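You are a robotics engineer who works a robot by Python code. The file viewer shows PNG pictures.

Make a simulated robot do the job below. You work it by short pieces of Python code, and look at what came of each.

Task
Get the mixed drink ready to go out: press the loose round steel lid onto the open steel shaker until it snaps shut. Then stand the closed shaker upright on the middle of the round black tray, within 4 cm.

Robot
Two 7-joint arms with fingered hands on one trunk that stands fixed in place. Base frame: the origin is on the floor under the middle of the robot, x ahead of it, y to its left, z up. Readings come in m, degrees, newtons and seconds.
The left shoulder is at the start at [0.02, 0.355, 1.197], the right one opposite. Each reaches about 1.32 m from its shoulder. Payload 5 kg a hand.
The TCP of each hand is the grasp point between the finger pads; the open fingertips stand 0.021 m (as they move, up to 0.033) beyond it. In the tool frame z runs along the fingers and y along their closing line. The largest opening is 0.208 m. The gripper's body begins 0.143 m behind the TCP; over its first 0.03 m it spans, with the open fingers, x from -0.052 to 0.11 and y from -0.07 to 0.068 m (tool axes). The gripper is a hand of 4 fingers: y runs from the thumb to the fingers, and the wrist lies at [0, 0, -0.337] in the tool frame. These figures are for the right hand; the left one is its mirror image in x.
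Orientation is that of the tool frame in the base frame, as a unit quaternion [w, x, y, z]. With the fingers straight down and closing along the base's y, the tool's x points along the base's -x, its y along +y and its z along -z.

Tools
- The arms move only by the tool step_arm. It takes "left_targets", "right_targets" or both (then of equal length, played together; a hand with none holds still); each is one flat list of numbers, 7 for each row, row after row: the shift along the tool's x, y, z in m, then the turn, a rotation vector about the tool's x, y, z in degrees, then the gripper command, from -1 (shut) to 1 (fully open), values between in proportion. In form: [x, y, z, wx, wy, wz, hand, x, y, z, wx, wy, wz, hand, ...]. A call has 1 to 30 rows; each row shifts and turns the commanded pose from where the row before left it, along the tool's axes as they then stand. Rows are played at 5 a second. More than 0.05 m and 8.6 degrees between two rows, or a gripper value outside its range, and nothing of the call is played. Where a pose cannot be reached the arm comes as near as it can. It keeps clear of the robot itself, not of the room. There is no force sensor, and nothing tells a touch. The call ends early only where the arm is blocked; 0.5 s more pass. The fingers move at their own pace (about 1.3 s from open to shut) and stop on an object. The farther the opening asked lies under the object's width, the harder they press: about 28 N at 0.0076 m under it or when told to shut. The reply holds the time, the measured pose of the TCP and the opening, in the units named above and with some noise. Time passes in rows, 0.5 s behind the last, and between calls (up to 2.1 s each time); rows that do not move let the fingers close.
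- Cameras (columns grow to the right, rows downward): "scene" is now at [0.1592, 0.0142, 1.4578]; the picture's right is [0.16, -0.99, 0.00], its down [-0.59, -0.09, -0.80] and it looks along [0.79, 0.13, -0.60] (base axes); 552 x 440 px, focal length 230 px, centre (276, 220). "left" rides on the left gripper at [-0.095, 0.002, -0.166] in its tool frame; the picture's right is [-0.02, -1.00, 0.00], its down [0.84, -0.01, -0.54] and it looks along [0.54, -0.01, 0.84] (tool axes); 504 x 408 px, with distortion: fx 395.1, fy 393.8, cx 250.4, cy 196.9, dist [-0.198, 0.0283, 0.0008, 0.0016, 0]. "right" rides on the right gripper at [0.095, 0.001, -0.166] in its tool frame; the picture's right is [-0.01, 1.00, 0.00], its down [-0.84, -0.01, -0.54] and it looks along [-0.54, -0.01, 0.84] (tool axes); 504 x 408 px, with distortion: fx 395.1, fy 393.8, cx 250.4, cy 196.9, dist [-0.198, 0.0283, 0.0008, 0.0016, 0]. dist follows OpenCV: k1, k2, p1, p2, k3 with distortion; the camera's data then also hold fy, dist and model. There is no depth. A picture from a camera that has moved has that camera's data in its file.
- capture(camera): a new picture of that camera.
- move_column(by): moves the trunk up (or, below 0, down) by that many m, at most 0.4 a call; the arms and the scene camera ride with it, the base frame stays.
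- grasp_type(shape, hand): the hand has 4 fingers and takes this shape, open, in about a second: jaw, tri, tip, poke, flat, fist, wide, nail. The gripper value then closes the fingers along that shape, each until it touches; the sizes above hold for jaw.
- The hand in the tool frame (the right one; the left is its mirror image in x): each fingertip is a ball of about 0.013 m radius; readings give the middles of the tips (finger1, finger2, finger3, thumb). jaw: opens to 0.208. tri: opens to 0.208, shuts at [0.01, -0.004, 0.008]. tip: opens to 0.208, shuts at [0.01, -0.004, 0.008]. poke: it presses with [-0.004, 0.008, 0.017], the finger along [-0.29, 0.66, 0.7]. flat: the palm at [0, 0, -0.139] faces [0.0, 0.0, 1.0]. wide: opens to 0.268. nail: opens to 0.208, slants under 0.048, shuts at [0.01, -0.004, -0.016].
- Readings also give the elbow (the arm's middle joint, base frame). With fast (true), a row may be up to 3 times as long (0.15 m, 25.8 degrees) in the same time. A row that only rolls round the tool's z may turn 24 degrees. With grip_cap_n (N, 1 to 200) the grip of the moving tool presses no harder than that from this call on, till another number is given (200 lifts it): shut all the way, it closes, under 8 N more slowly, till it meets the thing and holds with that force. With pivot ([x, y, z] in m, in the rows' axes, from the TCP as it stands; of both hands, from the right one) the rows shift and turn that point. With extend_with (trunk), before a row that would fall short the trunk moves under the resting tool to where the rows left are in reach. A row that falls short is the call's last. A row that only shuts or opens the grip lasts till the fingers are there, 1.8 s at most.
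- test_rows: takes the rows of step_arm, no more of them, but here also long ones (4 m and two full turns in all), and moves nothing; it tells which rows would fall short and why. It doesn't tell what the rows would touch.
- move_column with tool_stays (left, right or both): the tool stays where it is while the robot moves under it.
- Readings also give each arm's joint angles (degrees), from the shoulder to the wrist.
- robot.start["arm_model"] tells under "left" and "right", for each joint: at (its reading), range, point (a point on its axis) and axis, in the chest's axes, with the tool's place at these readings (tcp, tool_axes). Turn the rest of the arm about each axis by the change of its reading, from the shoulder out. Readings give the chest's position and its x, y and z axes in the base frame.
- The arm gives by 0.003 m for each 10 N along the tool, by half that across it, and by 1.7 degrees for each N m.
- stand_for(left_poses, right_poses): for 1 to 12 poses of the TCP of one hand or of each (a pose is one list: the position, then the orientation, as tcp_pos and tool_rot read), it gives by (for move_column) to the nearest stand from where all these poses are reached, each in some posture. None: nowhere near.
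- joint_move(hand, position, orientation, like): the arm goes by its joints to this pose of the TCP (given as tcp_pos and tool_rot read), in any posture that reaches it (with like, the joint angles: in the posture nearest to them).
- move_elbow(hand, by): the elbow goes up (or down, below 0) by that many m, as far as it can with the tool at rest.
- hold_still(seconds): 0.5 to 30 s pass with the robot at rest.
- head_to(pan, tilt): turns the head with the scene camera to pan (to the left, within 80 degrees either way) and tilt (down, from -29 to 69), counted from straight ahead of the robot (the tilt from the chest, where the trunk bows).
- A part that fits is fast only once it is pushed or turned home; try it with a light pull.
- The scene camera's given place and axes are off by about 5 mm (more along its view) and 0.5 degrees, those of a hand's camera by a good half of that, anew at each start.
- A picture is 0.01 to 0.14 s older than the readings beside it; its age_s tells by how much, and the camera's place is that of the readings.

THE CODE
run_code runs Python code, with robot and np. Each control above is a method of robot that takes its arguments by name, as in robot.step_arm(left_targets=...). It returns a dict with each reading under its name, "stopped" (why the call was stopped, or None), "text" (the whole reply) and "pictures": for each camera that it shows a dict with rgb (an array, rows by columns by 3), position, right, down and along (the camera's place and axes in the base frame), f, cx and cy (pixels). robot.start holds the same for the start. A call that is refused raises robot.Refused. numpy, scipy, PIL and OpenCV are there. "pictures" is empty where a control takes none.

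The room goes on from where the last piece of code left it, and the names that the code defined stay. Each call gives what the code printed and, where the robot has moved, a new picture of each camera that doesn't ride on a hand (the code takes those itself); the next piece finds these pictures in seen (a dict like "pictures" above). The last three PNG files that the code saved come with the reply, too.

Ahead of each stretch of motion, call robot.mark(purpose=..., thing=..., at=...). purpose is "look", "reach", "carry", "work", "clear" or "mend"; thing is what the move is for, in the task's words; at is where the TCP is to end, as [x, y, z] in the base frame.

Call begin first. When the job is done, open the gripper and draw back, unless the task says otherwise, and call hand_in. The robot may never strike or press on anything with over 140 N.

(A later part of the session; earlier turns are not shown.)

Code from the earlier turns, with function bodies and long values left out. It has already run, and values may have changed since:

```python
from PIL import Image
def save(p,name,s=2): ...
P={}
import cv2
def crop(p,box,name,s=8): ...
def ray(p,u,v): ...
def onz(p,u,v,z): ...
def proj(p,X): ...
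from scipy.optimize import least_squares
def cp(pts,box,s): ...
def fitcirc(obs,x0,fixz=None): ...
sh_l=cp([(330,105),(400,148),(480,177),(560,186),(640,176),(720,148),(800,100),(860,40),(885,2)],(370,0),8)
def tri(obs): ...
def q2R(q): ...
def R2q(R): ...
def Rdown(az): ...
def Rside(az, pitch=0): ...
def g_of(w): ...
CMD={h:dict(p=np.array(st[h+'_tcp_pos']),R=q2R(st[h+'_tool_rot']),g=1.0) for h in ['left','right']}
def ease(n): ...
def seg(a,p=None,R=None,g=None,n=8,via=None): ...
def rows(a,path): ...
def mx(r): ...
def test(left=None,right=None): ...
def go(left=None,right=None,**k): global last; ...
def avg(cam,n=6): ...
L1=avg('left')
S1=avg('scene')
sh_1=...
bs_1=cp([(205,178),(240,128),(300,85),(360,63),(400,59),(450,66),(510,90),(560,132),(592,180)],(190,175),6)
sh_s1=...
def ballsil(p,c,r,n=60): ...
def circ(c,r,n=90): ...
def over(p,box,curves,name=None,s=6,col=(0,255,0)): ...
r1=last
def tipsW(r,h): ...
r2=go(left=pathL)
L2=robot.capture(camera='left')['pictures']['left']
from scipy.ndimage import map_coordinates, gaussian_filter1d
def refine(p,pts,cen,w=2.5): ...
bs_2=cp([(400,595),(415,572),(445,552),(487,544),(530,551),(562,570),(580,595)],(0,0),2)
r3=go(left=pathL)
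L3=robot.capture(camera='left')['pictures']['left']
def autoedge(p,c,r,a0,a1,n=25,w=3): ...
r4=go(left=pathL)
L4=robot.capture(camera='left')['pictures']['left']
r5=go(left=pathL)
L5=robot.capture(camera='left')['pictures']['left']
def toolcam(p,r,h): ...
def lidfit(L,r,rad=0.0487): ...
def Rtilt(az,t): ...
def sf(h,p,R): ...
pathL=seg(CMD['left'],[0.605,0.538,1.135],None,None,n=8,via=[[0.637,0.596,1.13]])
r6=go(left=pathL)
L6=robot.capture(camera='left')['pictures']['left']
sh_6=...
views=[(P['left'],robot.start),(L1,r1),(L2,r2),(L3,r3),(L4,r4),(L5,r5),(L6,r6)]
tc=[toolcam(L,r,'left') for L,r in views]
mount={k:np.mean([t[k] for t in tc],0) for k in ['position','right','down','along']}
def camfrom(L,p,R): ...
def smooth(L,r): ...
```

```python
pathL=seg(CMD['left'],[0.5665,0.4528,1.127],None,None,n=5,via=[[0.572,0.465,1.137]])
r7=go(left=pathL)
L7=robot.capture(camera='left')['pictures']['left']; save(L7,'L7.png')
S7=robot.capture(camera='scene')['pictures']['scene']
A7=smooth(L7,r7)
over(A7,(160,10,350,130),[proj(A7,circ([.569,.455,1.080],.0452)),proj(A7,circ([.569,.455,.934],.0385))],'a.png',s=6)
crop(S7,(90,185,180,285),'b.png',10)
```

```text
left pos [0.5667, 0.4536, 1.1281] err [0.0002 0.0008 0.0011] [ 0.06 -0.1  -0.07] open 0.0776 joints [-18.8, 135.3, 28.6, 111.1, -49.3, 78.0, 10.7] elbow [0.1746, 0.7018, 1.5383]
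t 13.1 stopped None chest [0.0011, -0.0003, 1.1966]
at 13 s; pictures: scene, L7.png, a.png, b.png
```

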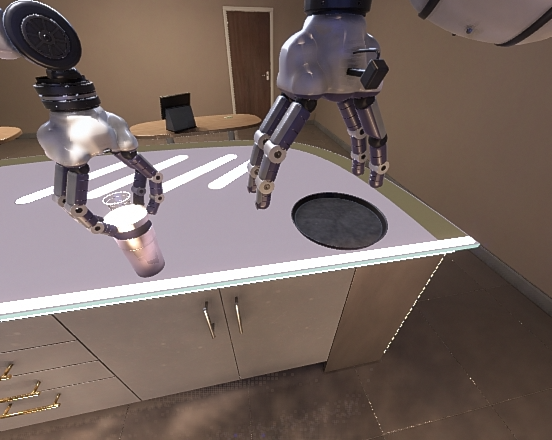

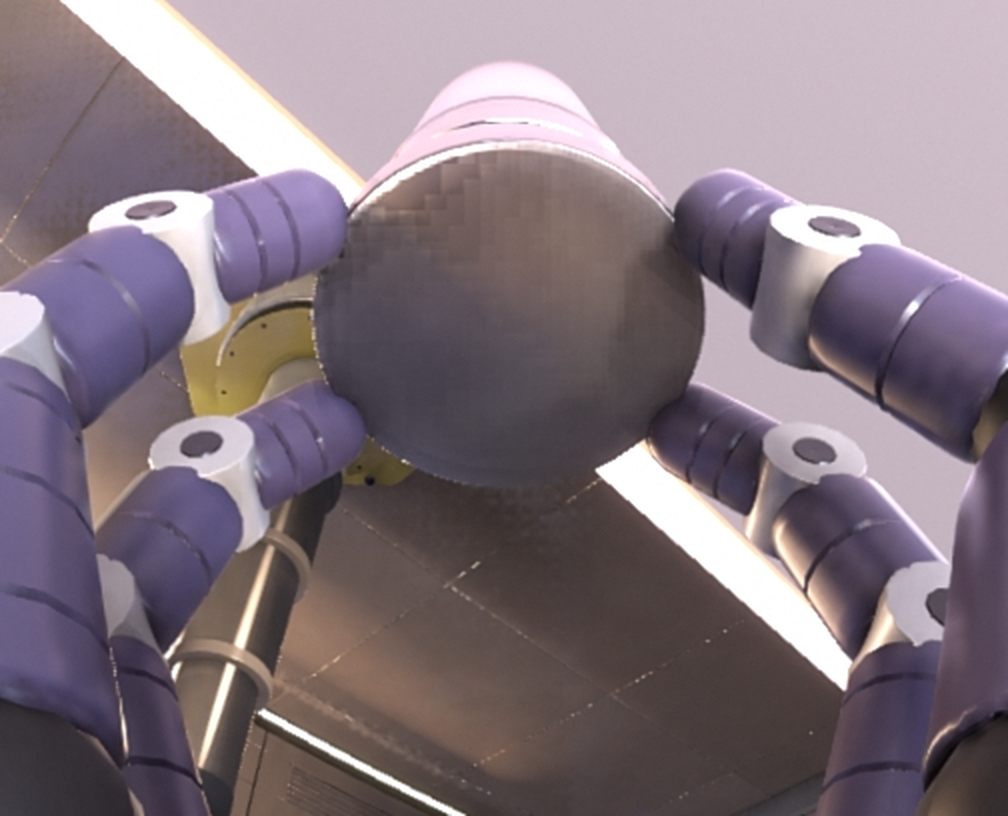

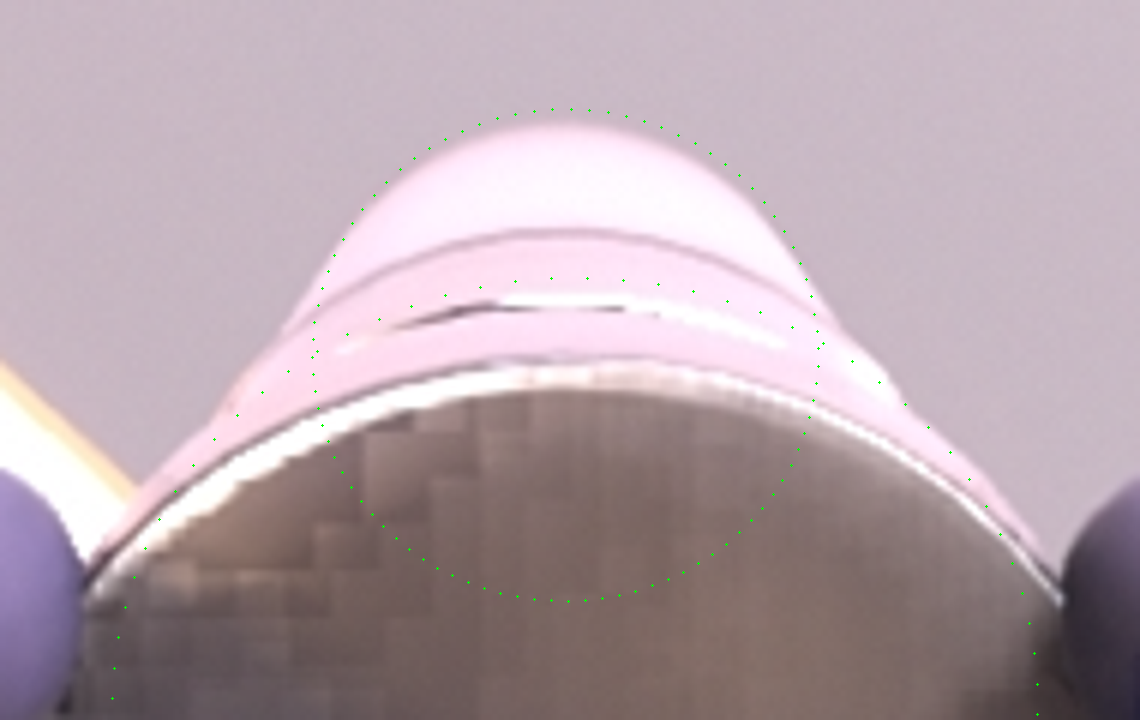

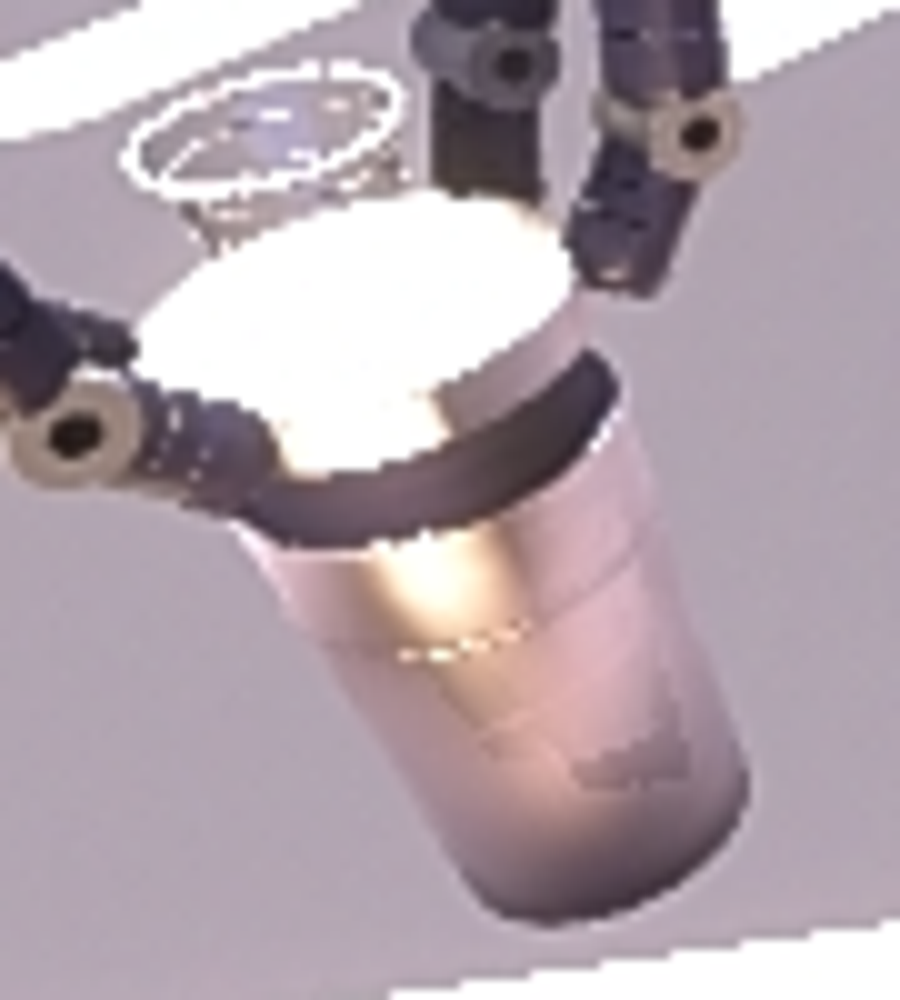

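```python
sh_7=cp([(340,349),(400,322),(450,307),(500,298),(560,294),(620,297),(680,307),(740,325),(785,342)],(160,10),6)
bs_7=cp([(350,238),(390,192),(440,153),(500,129),(565,120),(630,128),(690,153),(745,193),(785,238)],(160,10),6)
lb_7=cp([(170,470),(240,412),(390,332),(470,313),(560,308),(650,313),(900,408),(970,470)],(160,10),6)
A1,A6,A2=smooth(L1,r1),smooth(L6,r6),smooth(L2,r2)
rim=fitcirc([(A1,sh_1),(A6,sh_6),(A7,sh_7)],[.57,.457,1.08,.045]); print('rim',rim)
print('rim67',fitcirc([(A6,sh_6),(A7,sh_7)],[.57,.457,1.08,.045]))
print('base',fitcirc([(A1,bs_1),(A2,bs_2),(A7,bs_7)],[.57,.457,.93,.04]))
print('lid now',lidfit(A7,r7), 'from mount',A7['position']-Rdown(65).apply(mount['position'])+[.0018,.0019,-.0074])
def fitc(p,pts,z,rad,c0=(.568,.454)):
    s=least_squares(lambda q:[np.hypot(*(onz(p,u,v,z)[:2]-q))-rad for u,v in pts],c0); return s.x.round(4),np.std(s.fun).round(5)
for z,rad in [(1.076,.046),(1.078,.0456),(1.080,.0452)]: print(z,fitc(A7,sh_7,z,rad))
print('lid bottom',fitc(A7,lb_7,1.1065,.0487))
# scene
lt_s7=cp([(140,335),(180,290),(240,243),(320,208),(400,193),(470,195),(540,215),(575,265),(545,310),(500,348),(450,383)],(90,185),10)
lb_s7=cp([(290,470),(350,474),(400,460),(450,440),(510,410),(560,375),(585,345)],(90,185),10)
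sh_s7=cp([(240,520),(290,548),(350,550),(420,537),(490,512),(550,475),(600,428),(622,390)],(90,185),10)
print('scene lid top',fitc(S7,lt_s7,1.1205+.002,.0487),'bottom',fitc(S7,lb_s7,1.1065+.002,.0487))
for z in [1.076,1.078,1.080]: print(z,'rim',fitc(S7,sh_s7,z+.002,.0456),fitc(S1,sh_s1,z+.002,.0456))
print(S7['position'],S1['position'],S7['along'],S1['along'])
```

```text
rim (array([0.5676953 , 0.45334774, 1.07789763, 0.0454693 ]), np.float64(0.0004478351948043851))
rim67 (array([0.56750419, 0.45188923, 1.07558582, 0.04626495]), np.float64(0.00024328870827411542))
base (array([0.5678618 , 0.45375846, 0.93066518, 0.03836768]), np.float64(0.0006031113592735744))
lid now (array([0.56768438, 0.45501485, 1.12128636]), array([ 0.001 ,  0.0014, -0.0068]), np.float64(0.00025293522057279953)) from mount [0.56777364 0.45478697 1.12112932]
1.076 (array([0.5669, 0.4525]), np.float64(7e-05))
1.078 (array([0.5673, 0.4533]), np.float64(7e-05))
1.08 (array([0.5676, 0.4541]), np.float64(6e-05))
lid bottom (array([0.5681, 0.4552]), np.float64(0.00028))
scene lid top (array([0.5682, 0.4641]), np.float64(0.00202)) bottom (array([0.5638, 0.4595]), np.float64(0.00115))
1.076 rim (array([0.5683, 0.4651]), np.float64(0.00102)) (array([0.568 , 0.4641]), np.float64(0.00076))
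1.078 rim (array([0.5663, 0.4629]), np.float64(0.00097)) (array([0.5658, 0.4618]), np.float64(0.00076))
1.08 rim (array([0.5644, 0.4607]), np.float64(0.00094)) (array([0.5637, 0.4594]), np.float64(0.00075))
[0.1592 0.0141 1.457 ] [0.1594 0.0142 1.4577] [ 0.7927  0.1269 -0.5963] [ 0.7925  0.1269 -0.5965]
at 13 s; pictures: none, as the robot has not moved
```

```python
pathL=seg(CMD['left'],[0.5662,0.4512,1.093],None,None,n=6,via=[[0.5662,0.4508,1.112]])
r8=go(left=pathL)
L8=robot.capture(camera='left')['pictures']['left']; save(L8,'L8.png')
S8=robot.capture(camera='scene')['pictures']['scene']
A8=smooth(L8,r8); print(lidfit(A8,r8),last['left_fingertips'])
over(A8,(160,10,350,130),[proj(A8,circ([.5675,.4533,.931],.0384))],'a.png',s=6)
crop(S8,(90,185,180,285),'b.png',10)
```

```text
left pos [0.5665, 0.4522, 1.0937] err [0.0003 0.001  0.0007] [-0.06  0.1  -0.07] open 0.0778 joints [-20.5, 134.9, 27.4, 113.1, -51.0, 74.6, 11.7] elbow [0.18, 0.7063, 1.5358]
t 14.8 stopped None chest [0.001, -0.0003, 1.1966]
(array([0.56845451, 0.45422195, 1.08680554]), array([ 0.002 ,  0.002 , -0.0069]), np.float64(0.0003019169001082475)) [[-0.0288, 0.051, 0.007], [0.029, 0.0513, 0.0071], [0.0293, -0.0501, 0.0067], [-0.0299, -0.05, 0.0076]]
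at 15 s; pictures: scene, L8.png, a.png, b.png
```

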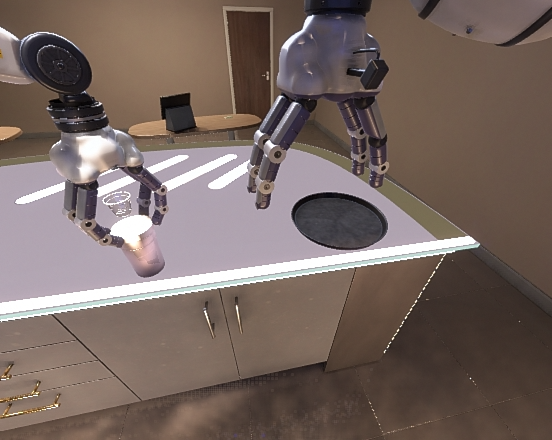

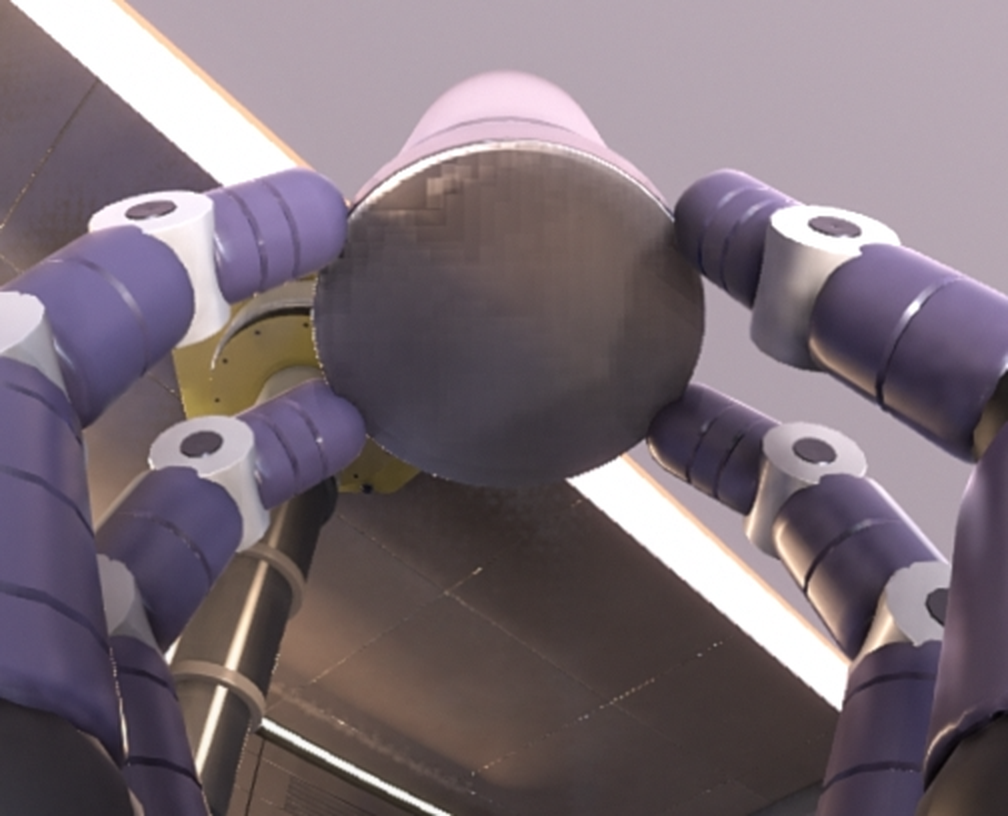

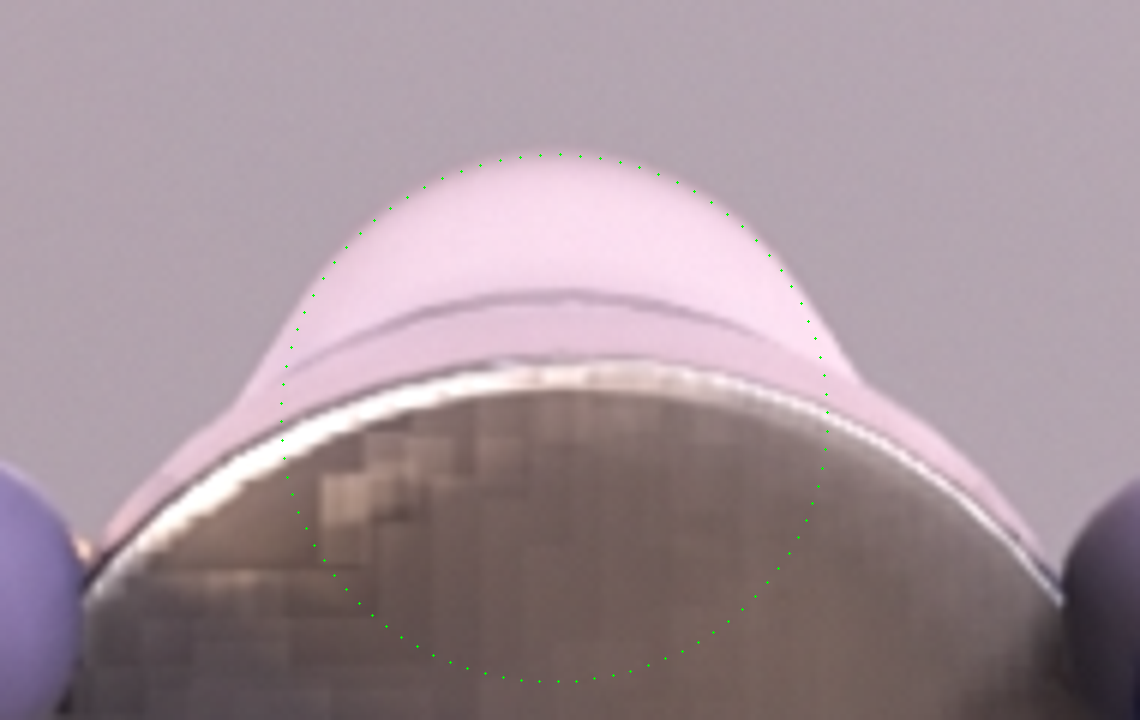

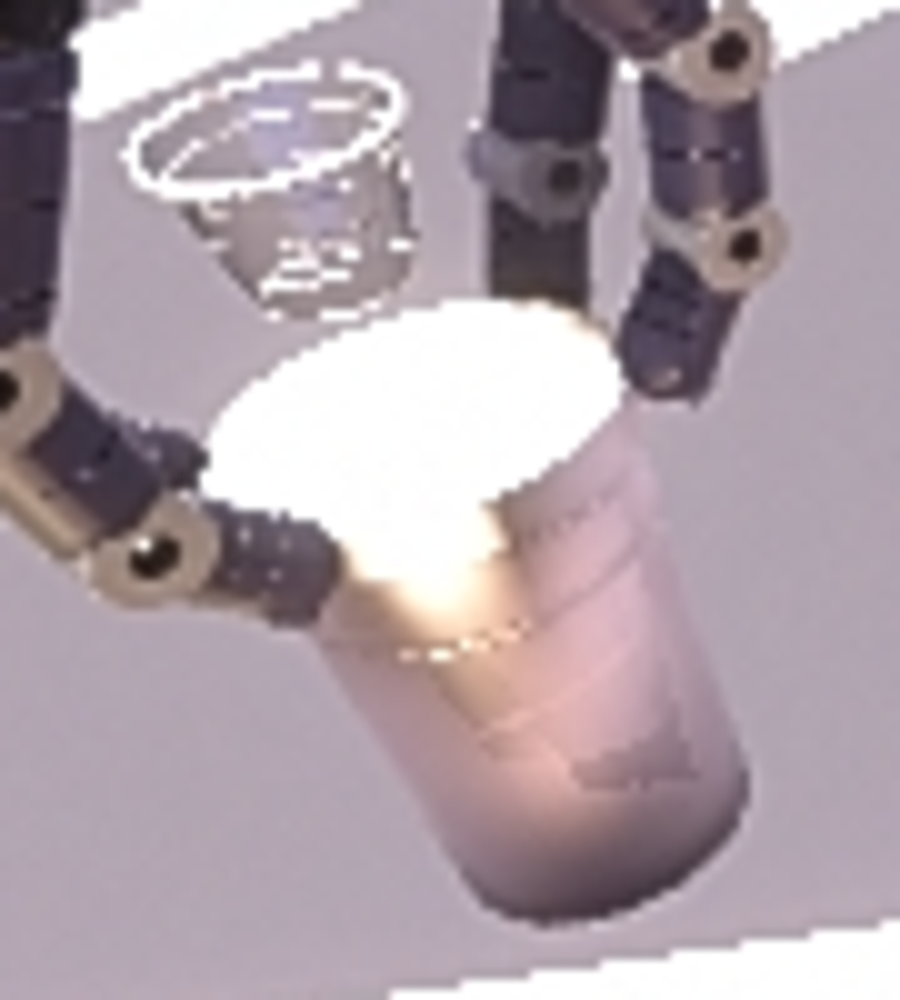

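```python
robot.mark(purpose='work',thing='press the lid onto the shaker',at=[0.566,0.452,1.087])
def lidtool(L):
    q=camfrom(L,[0,0,1.],Rdown(65)); return lidfit(q,{'left_tcp_pos':np.array([0,0,1.])})
log=[]
for z in [1.085,1.078]:
    r=go(left=seg(CMD['left'],[0.5662,0.4512,z],None,None,n=3))
    L=robot.capture(camera='left')['pictures']['left']; log.append((z,r,L))
    print(z,'F~',round((r['left_tcp_pos'][2]-z-0.0007)/0.0003),'cam z',L['position'][2]-0.1651,'lid in tool',lidtool(L)[1],r['left_fingertips'])
    if r['stopped']: break
save(L,'L9.png'); S9=robot.capture(camera='scene')['pictures']['scene']; crop(S9,(90,185,180,285),'b.png',10)
```

```text
left pos [0.5679, 0.4519, 1.0886] err [0.0017 0.0007 0.0036] [ 0.03 -0.25 -0.07] open 0.0778 joints [-20.7, 134.9, 27.2, 113.5, -51.5, 74.0, 12.0] elbow [0.1843, 0.704, 1.5323]
t 15.9 stopped None chest [0.0009, -0.0004, 1.1967]
1.085 F~ 10 cam z 1.0898999999999999 lid in tool [ 0.0018  0.0025 -0.0063] [[-0.0288, 0.051, 0.007], [0.029, 0.0513, 0.0071], [0.0288, -0.0484, 0.0069], [-0.0297, -0.049, 0.0073]]
left pos [0.5679, 0.4523, 1.0885] err [0.0017 0.0011 0.0105] [ 0.09 -0.35 -0.07] open 0.0778 joints [-20.7, 134.9, 27.2, 113.6, -51.6, 73.8, 12.0] elbow [0.1833, 0.7036, 1.5335]
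t 16.7 stopped None chest [-0.0014, 0.0002, 1.1963]
1.078 F~ 33 cam z 1.0889 lid in tool [ 0.0016  0.0027 -0.0054] [[-0.0288, 0.051, 0.007], [0.029, 0.0513, 0.0071], [0.0288, -0.0484, 0.0069], [-0.0297, -0.049, 0.0073]]
at 17 s; pictures: scene, L9.png, b.png
```

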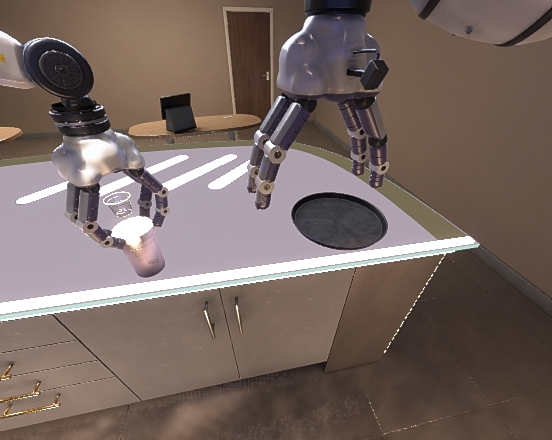

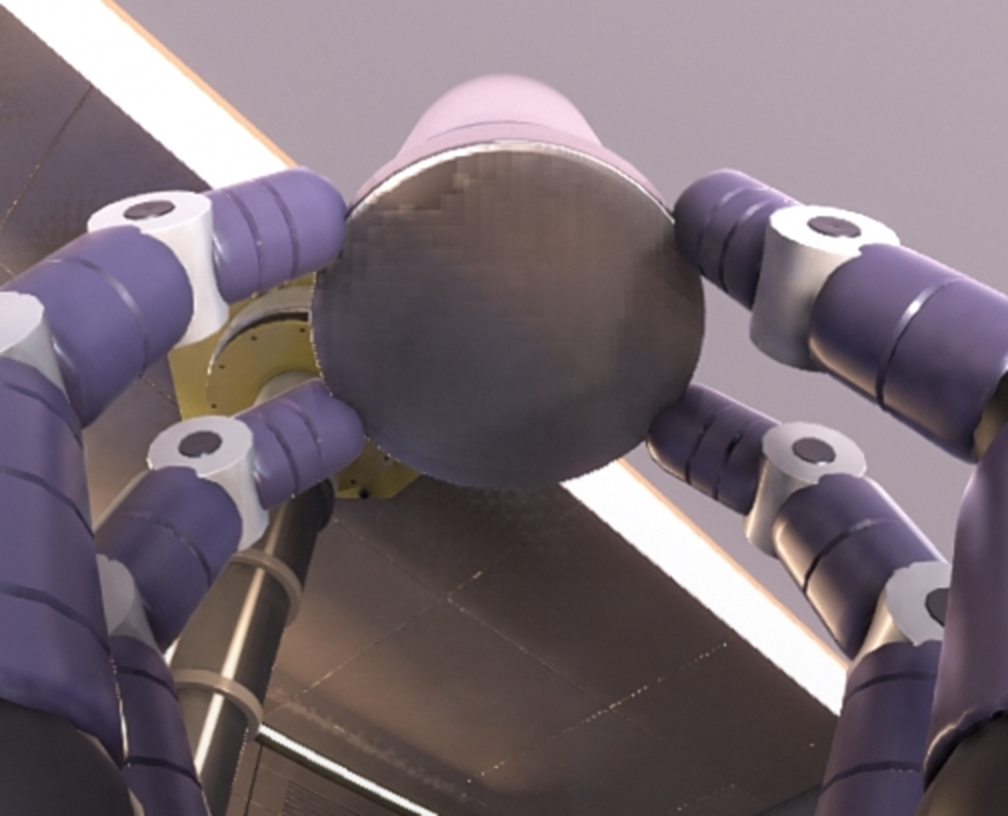

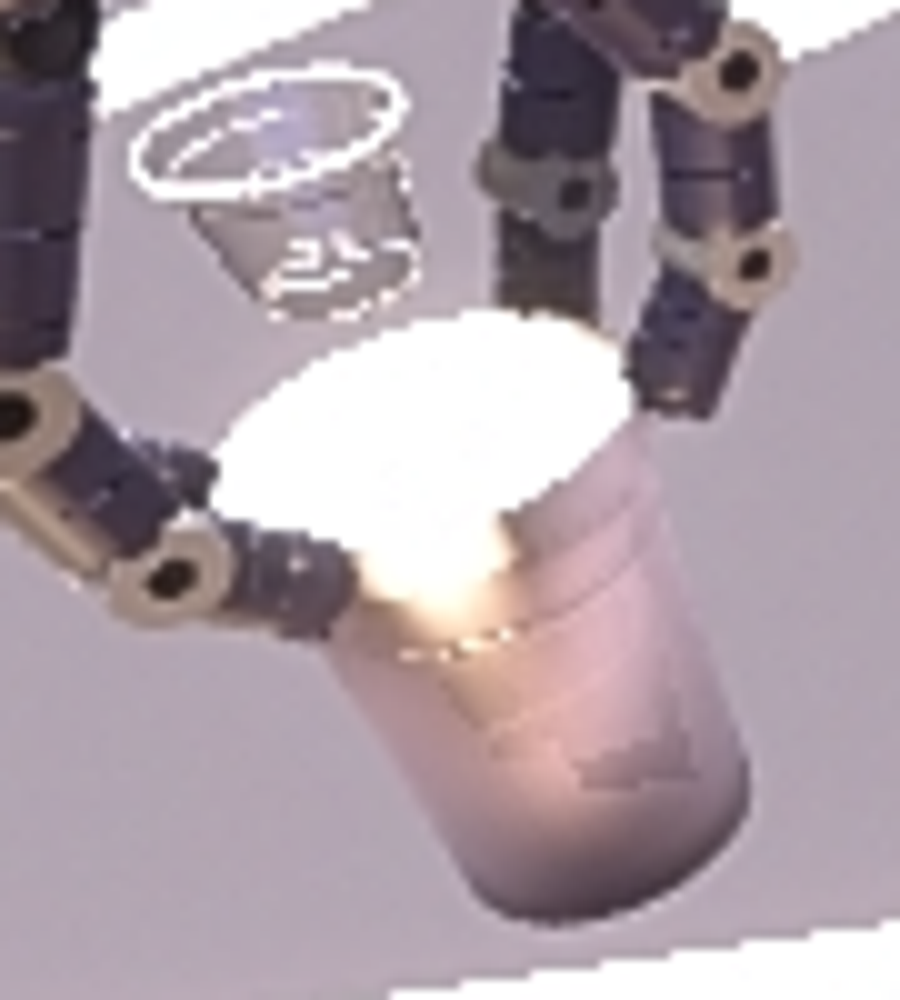

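```python
def lidz(L,r):
    return round((r['left_tcp_pos'][2]+L['position'][2]-0.1651)/2+lidtool(L)[1][2],4)
print('L8',lidz(L8,r8),lidtool(L8)[1],[lidz(L,r) for z,r,L in log])
for z in [1.072,1.067]:
    r=go(left=seg(CMD['left'],[0.5662,0.4512,z],None,None,n=2))
    L=robot.capture(camera='left')['pictures']['left']; log.append((z,r,L))
    lt=lidtool(L)[1]
    print(z,'F~',round((r['left_tcp_pos'][2]-z-0.0007)/0.0003),'lid z',lidz(L,r),'lid in tool',lt,r['left_fingertips'])
    if r['stopped'] or lt[2]>-0.002 or lidz(L,r)<1.081: break
save(L,'L10.png'); S10=robot.capture(camera='scene')['pictures']['scene']; crop(S10,(90,185,180,285),'b.png',10)
```

```text
L8 1.0867 [ 0.0018  0.002  -0.007 ] [np.float64(1.083), np.float64(1.0833)]
left pos [0.5659, 0.4499, 1.0867] err [-0.0003 -0.0013  0.0147] [ 0.11 -0.61 -0.16] open 0.0778 joints [-20.8, 134.8, 27.1, 113.8, -51.8, 73.5, 12.0] elbow [0.1864, 0.7035, 1.5305]
t 17.6 stopped None chest [-0.0018, -0.0001, 1.1962]
1.072 F~ 47 lid z 1.0827 lid in tool [ 0.002   0.0032 -0.0042] [[-0.0288, 0.051, 0.007], [0.029, 0.0513, 0.0071], [0.0288, -0.0484, 0.0069], [-0.0297, -0.049, 0.0073]]
left pos [0.5674, 0.452, 1.0823] err [0.0012 0.0008 0.0153] [ 0.11 -0.61 -0.16] open 0.0774 joints [-21.0, 134.8, 26.9, 114.0, -52.1, 73.2, 12.2] elbow [0.1831, 0.7039, 1.5316]
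t 18.1 stopped None chest [-0.0018, -0.0001, 1.1963]
1.067 F~ 49 lid z 1.0792 lid in tool [ 0.0037  0.0058 -0.0033] [[-0.0292, 0.0494, 0.0065], [0.029, 0.0513, 0.0071], [0.029, -0.0475, 0.0057], [-0.0297, -0.049, 0.0073]]
at 18 s; pictures: scene, L10.png, b.png
```

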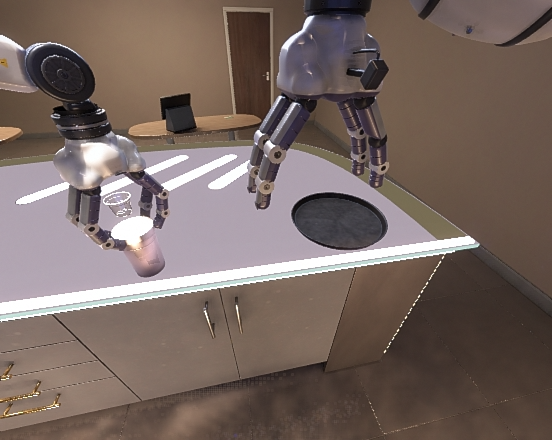

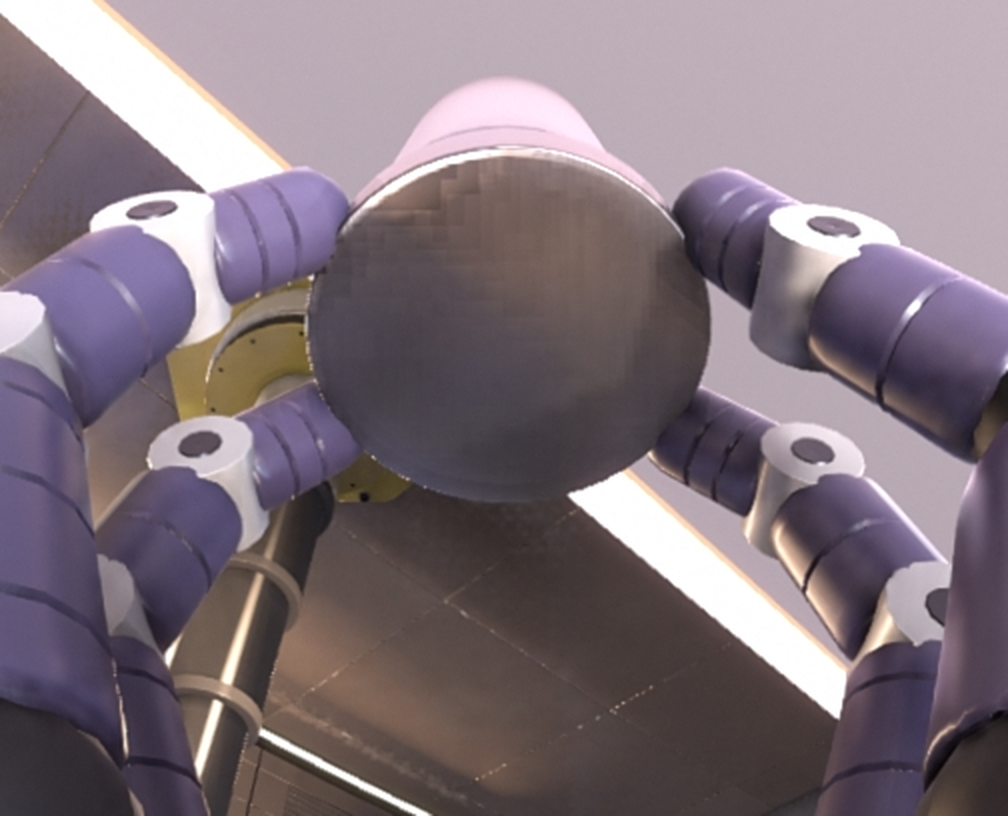

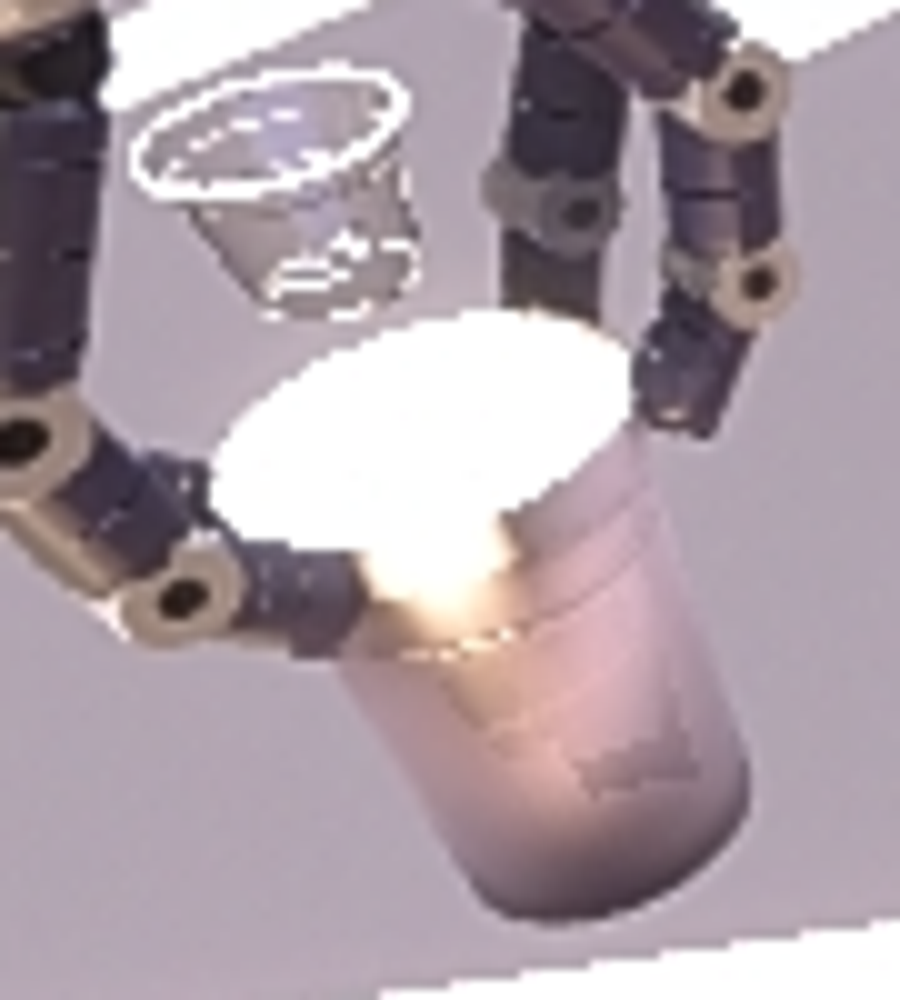

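```python
def lidtool2(L,z0=-0.005):
    q=camfrom(L,[0,0,1.],Rdown(65)); c=np.array([0.002,0.002,1+z0]); rad=.0487
    for it in range(3):
        pts=np.r_[autoedge(q,c,rad,245-35,245+35,n=12,w=4 if it==0 else 2),autoedge(q,c,rad,245-100,245-78,n=6,w=4 if it==0 else 2),autoedge(q,c,rad,245+78,245+100,n=6,w=4 if it==0 else 2)]
        s=least_squares(lambda x:[np.hypot(*(onz(q,u,v,x[2])[:2]-x[:2]))-rad for u,v in pts],c,loss='soft_l1',f_scale=0.0002); c=s.x
    return (c-[0,0,1]).round(4),np.std(s.fun).round(5)
for (z,r,L),z0 in zip([(1.093,r8,L8)]+log,[-.007,-.006,-.005,-.004,0.0]):
    lt,e=lidtool2(L,z0); print(z,lt,e,'lid z',round((r['left_tcp_pos'][2]+L['position'][2]-0.1651)/2+lt[2],4))
W=Image.new('RGB',(1140,5*210))
for i,L in enumerate([L8]+[l[2] for l in log]):
    W.paste(over(L,(160,50,350,85),[],s=6),(0,i*210))
W.save('a.png')
```

```text
1.093 [ 0.0019  0.0024 -0.0065] 0.00027 lid z 1.0872
1.085 [ 0.0018  0.0024 -0.0064] 0.0003 lid z 1.0828
1.078 [ 0.0017  0.0024 -0.0056] 0.00027 lid z 1.0831
1.072 [ 0.0017  0.0029 -0.0036] 0.00028 lid z 1.0832
1.067 [ 0.0018  0.002  -0.0006] 0.00028 lid z 1.082
at 18 s; pictures: a.png
```

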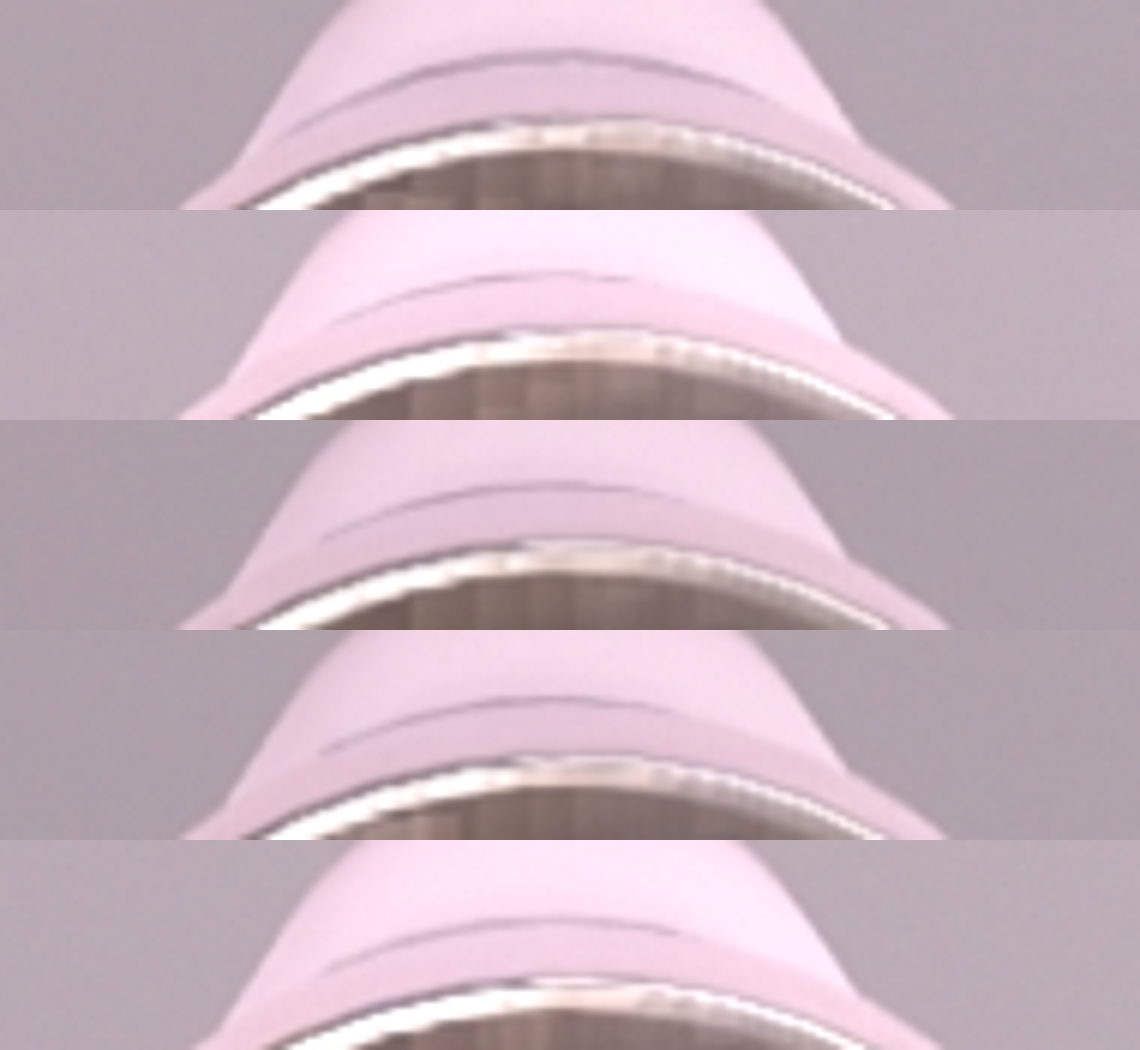

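```python
robot.mark(purpose='work',thing='try the lid with a light pull',at=[0.566,0.452,1.089])
L10=log[-1][2]; r10=log[-1][1]
r11=go(left=seg(CMD['left'],[0.5662,0.4512,1.0885],None,None,n=4))
L11=robot.capture(camera='left')['pictures']['left']; S11=robot.capture(camera='scene')['pictures']['scene']
lt,e=lidtool2(L11,0.0); print(lt,e,'lid z',round((r11['left_tcp_pos'][2]+L11['position'][2]-0.1651)/2+lt[2],4))
W=Image.new('RGB',(1140,2*420))
for i,L in enumerate([L10,L11]): W.paste(over(L,(160,25,350,95),[],s=6),(0,i*420))
W.save('a.png')
W=Image.new('RGB',(1400,900))
for i,L in enumerate([S10,S11]): W.paste(over(L,(105,200,175,290),[],s=10),(i*700,0))
W.save('b.png')
```

```text
left pos [0.5678, 0.4534, 1.0886] err [0.0016 0.0022 0.0001] [-0.16  0.04 -0.  ] open 0.0773 joints [-20.6, 134.8, 27.0, 113.4, -51.3, 74.0, 11.7] elbow [0.1836, 0.7042, 1.5306]
t 19.3 stopped None chest [-0.0006, -0.0, 1.197]
[ 0.002   0.0027 -0.0007] 0.00022 lid z 1.0872
at 19 s; pictures: scene, a.png, b.png
```

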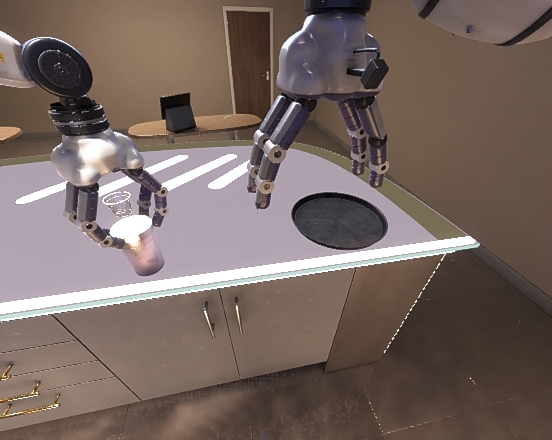

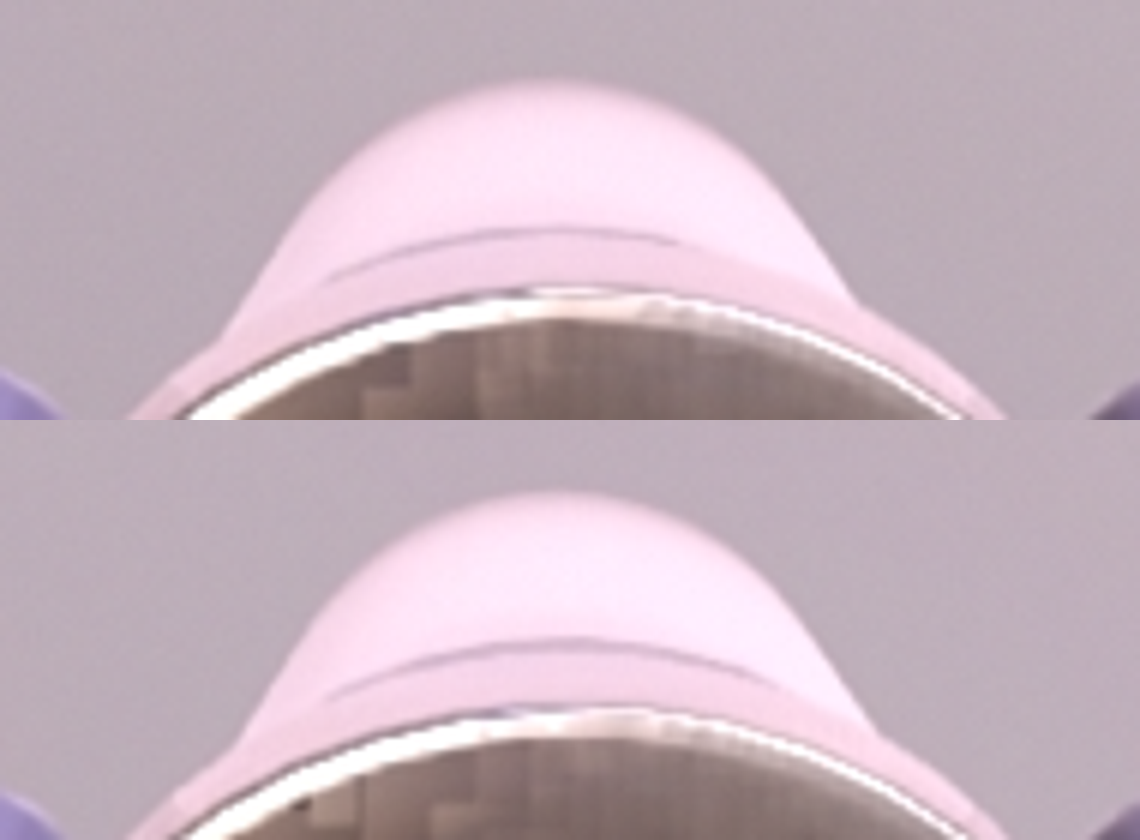

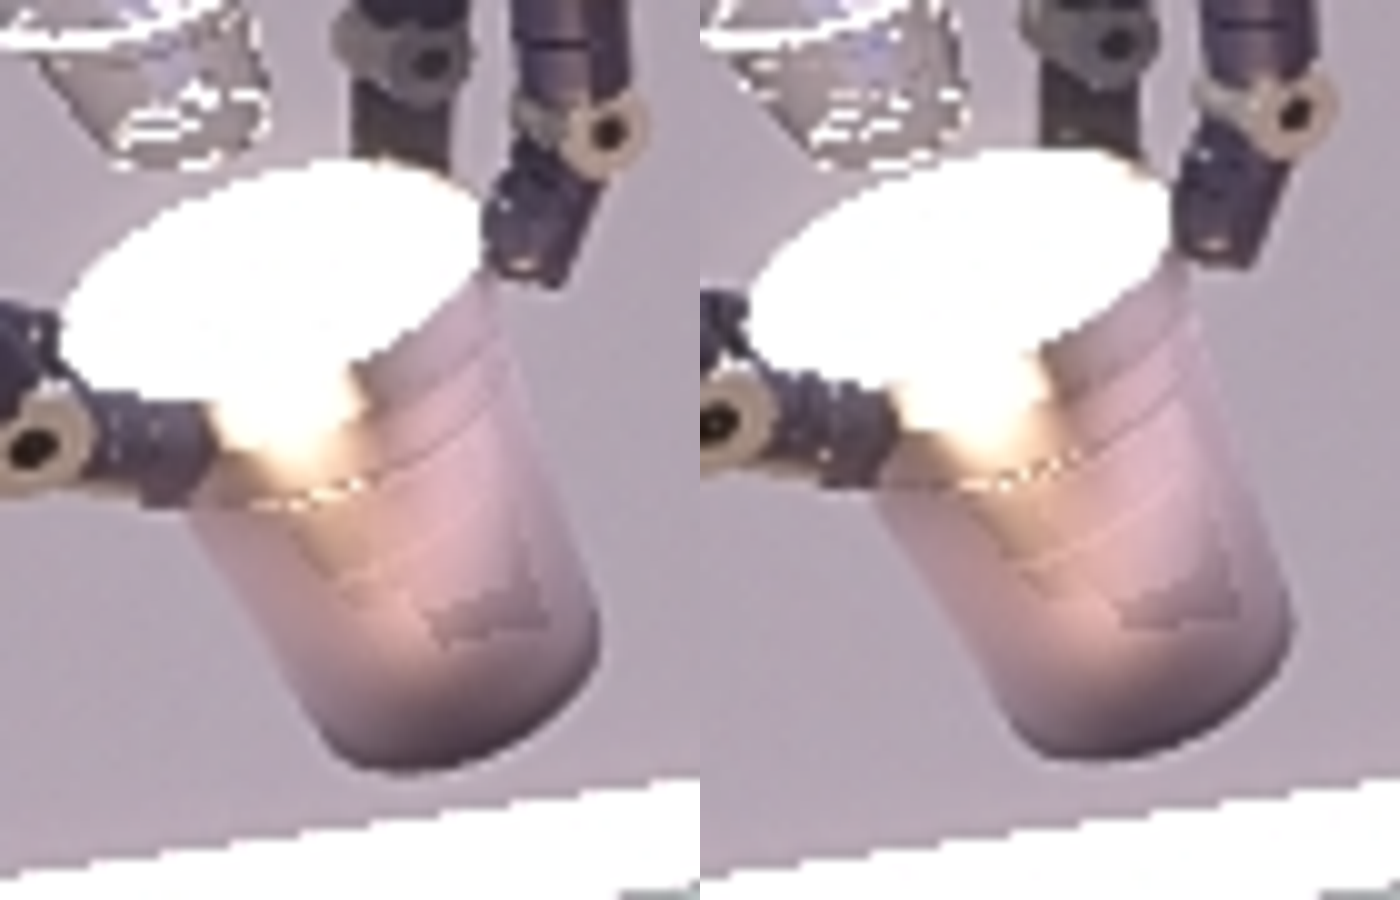

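```python
def shift(A,B,box):
    a=cv2.cvtColor(A['rgb'],cv2.COLOR_RGB2GRAY).astype(np.float32); b=cv2.cvtColor(B['rgb'],cv2.COLOR_RGB2GRAY).astype(np.float32)
    a=cv2.GaussianBlur(a,(0,0),0.8);b=cv2.GaussianBlur(b,(0,0),0.8)
    yy,xx=np.mgrid[box[1]:box[3],box[0]:box[2]]; t=a[yy,xx].ravel()
    f=lambda q:q[2]*map_coordinates(b,[yy.ravel()+q[1],xx.ravel()+q[0]],order=3)+q[3]-t
    return least_squares(f,[0,0,1,0],diff_step=None,x_scale=[1,1,.1,10],jac='3-point',method='trf').x[:2].round(2) if False else lk(f)
def lk(f):
    q=np.array([0,0,1,0.]);h=[.05,.05,.01,1]
    for i in range(15):
        r=f(q);J=np.array([(f(q+np.eye(4)[k]*h[k])-f(q-np.eye(4)[k]*h[k]))/(2*h[k]) for k in range(4)]).T
        q-=np.linalg.lstsq(J,r,rcond=None)[0]
    return q[:2].round(2)
for n,Sx in [('S7',S7),('S9',S9),('S10',S10),('S11',S11)]:
    print(n,'glass',shift(S8,Sx,(100,188,134,204)),'handles',shift(S8,Sx,(198,295,245,340)),'base',shift(S8,Sx,(134,264,170,280)),'lidtop',shift(S8,Sx,(120,216,140,228)))
for n,L in [('L9',log[1][2]),('L10',L10),('L11',L11)]:
    print(n,'lid far',shift(log[0][2],L,(215,225,295,256)),'base',shift(log[0][2],L,(212,30,295,58)))
save(L11,'L11.png')
```

```text
S7 glass [-0.44  0.09] handles [-0.06 -0.08] base [-0.03 -0.04] lidtop [13.56  2.22]
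S9 glass [0.34 0.08] handles [ 0.04 -0.05] base [ 0.19 -0.01] lidtop [1.   0.99]
S10 glass [ 1.09 -0.11] handles [-0.01 -0.23] base [ 0.23 -0.06] lidtop [1.16 0.97]
S11 glass [-0.1  -0.03] handles [-0.05 -0.05] base [-0.67 -1.01] lidtop [-0.46 -0.23]
L9 lid far [0.44 0.82] base [0.01 0.28]
L10 lid far [3.51 6.46] base [0.17 1.58]
L11 lid far [5.55 4.54] base [1.48 0.01]
at 19 s; pictures: L11.png
```

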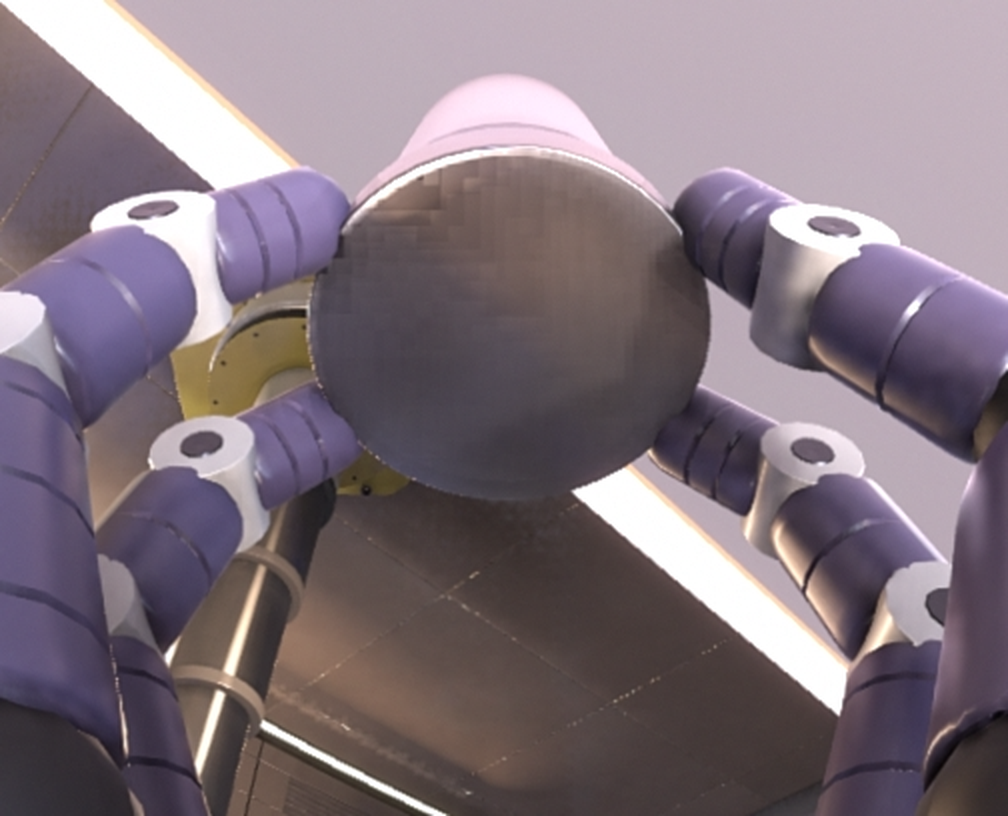

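```python
b0=np.array([.545,.43,.934]); print('px per 5mm lift',(proj(S8,b0+[0,0,.005])-proj(S8,b0)).round(2))
rg=cp([(150,525),(200,482),(280,447),(400,430),(500,441),(580,472),(650,522)],(190,175),6)
for z in [1.04,1.045,1.05]: print('ridge',z,fitcirc([(A1,rg)],[.57,.45,z,.045],z)[0].round(4))
robot.mark(purpose='work',thing='set the closed shaker back down, lid pressed home',at=[0.566,0.452,1.082])
r12=go(left=seg(CMD['left'],[0.5662,0.4512,1.078],None,None,n=3))
L12=robot.capture(camera='left')['pictures']['left']; S12=robot.capture(camera='scene')['pictures']['scene']
lt,e=lidtool2(L12,0.0); print(lt,e,'lid z',round((r12['left_tcp_pos'][2]+L12['position'][2]-0.1651)/2+lt[2],4))
print('base',shift(S8,S12,(134,264,170,280)),'handles',shift(S8,S12,(198,295,245,340)))
W=Image.new('RGB',(1140,3*330))
for i,L in enumerate([L10,L11,L12]): W.paste(over(L,(160,30,350,85),[],s=6),(0,i*330))
W.save('a.png')
```

```text
px per 5mm lift [[-0.54 -1.15]]
ridge 1.04 [0.5655 0.4504 1.0499 0.0468]
ridge 1.045 [0.5675 0.455  1.045  0.0459]
ridge 1.05 [ 0.5695  0.4596 -0.228   0.045 ]
left pos [0.5669, 0.4529, 1.0828] err [0.0007 0.0017 0.0048] [ 0.12 -0.19 -0.16] open 0.0773 joints [-20.7, 134.8, 26.7, 113.9, -51.8, 73.4, 12.0] elbow [0.181, 0.7056, 1.5322]
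t 20.4 stopped None chest [-0.0009, -0.0002, 1.1971]
[ 0.0019  0.0026 -0.0006] 0.00034 lid z 1.0824
base [-0.17 -0.27] handles [-0.01 -0.06]
at 20 s; pictures: scene, a.png
```

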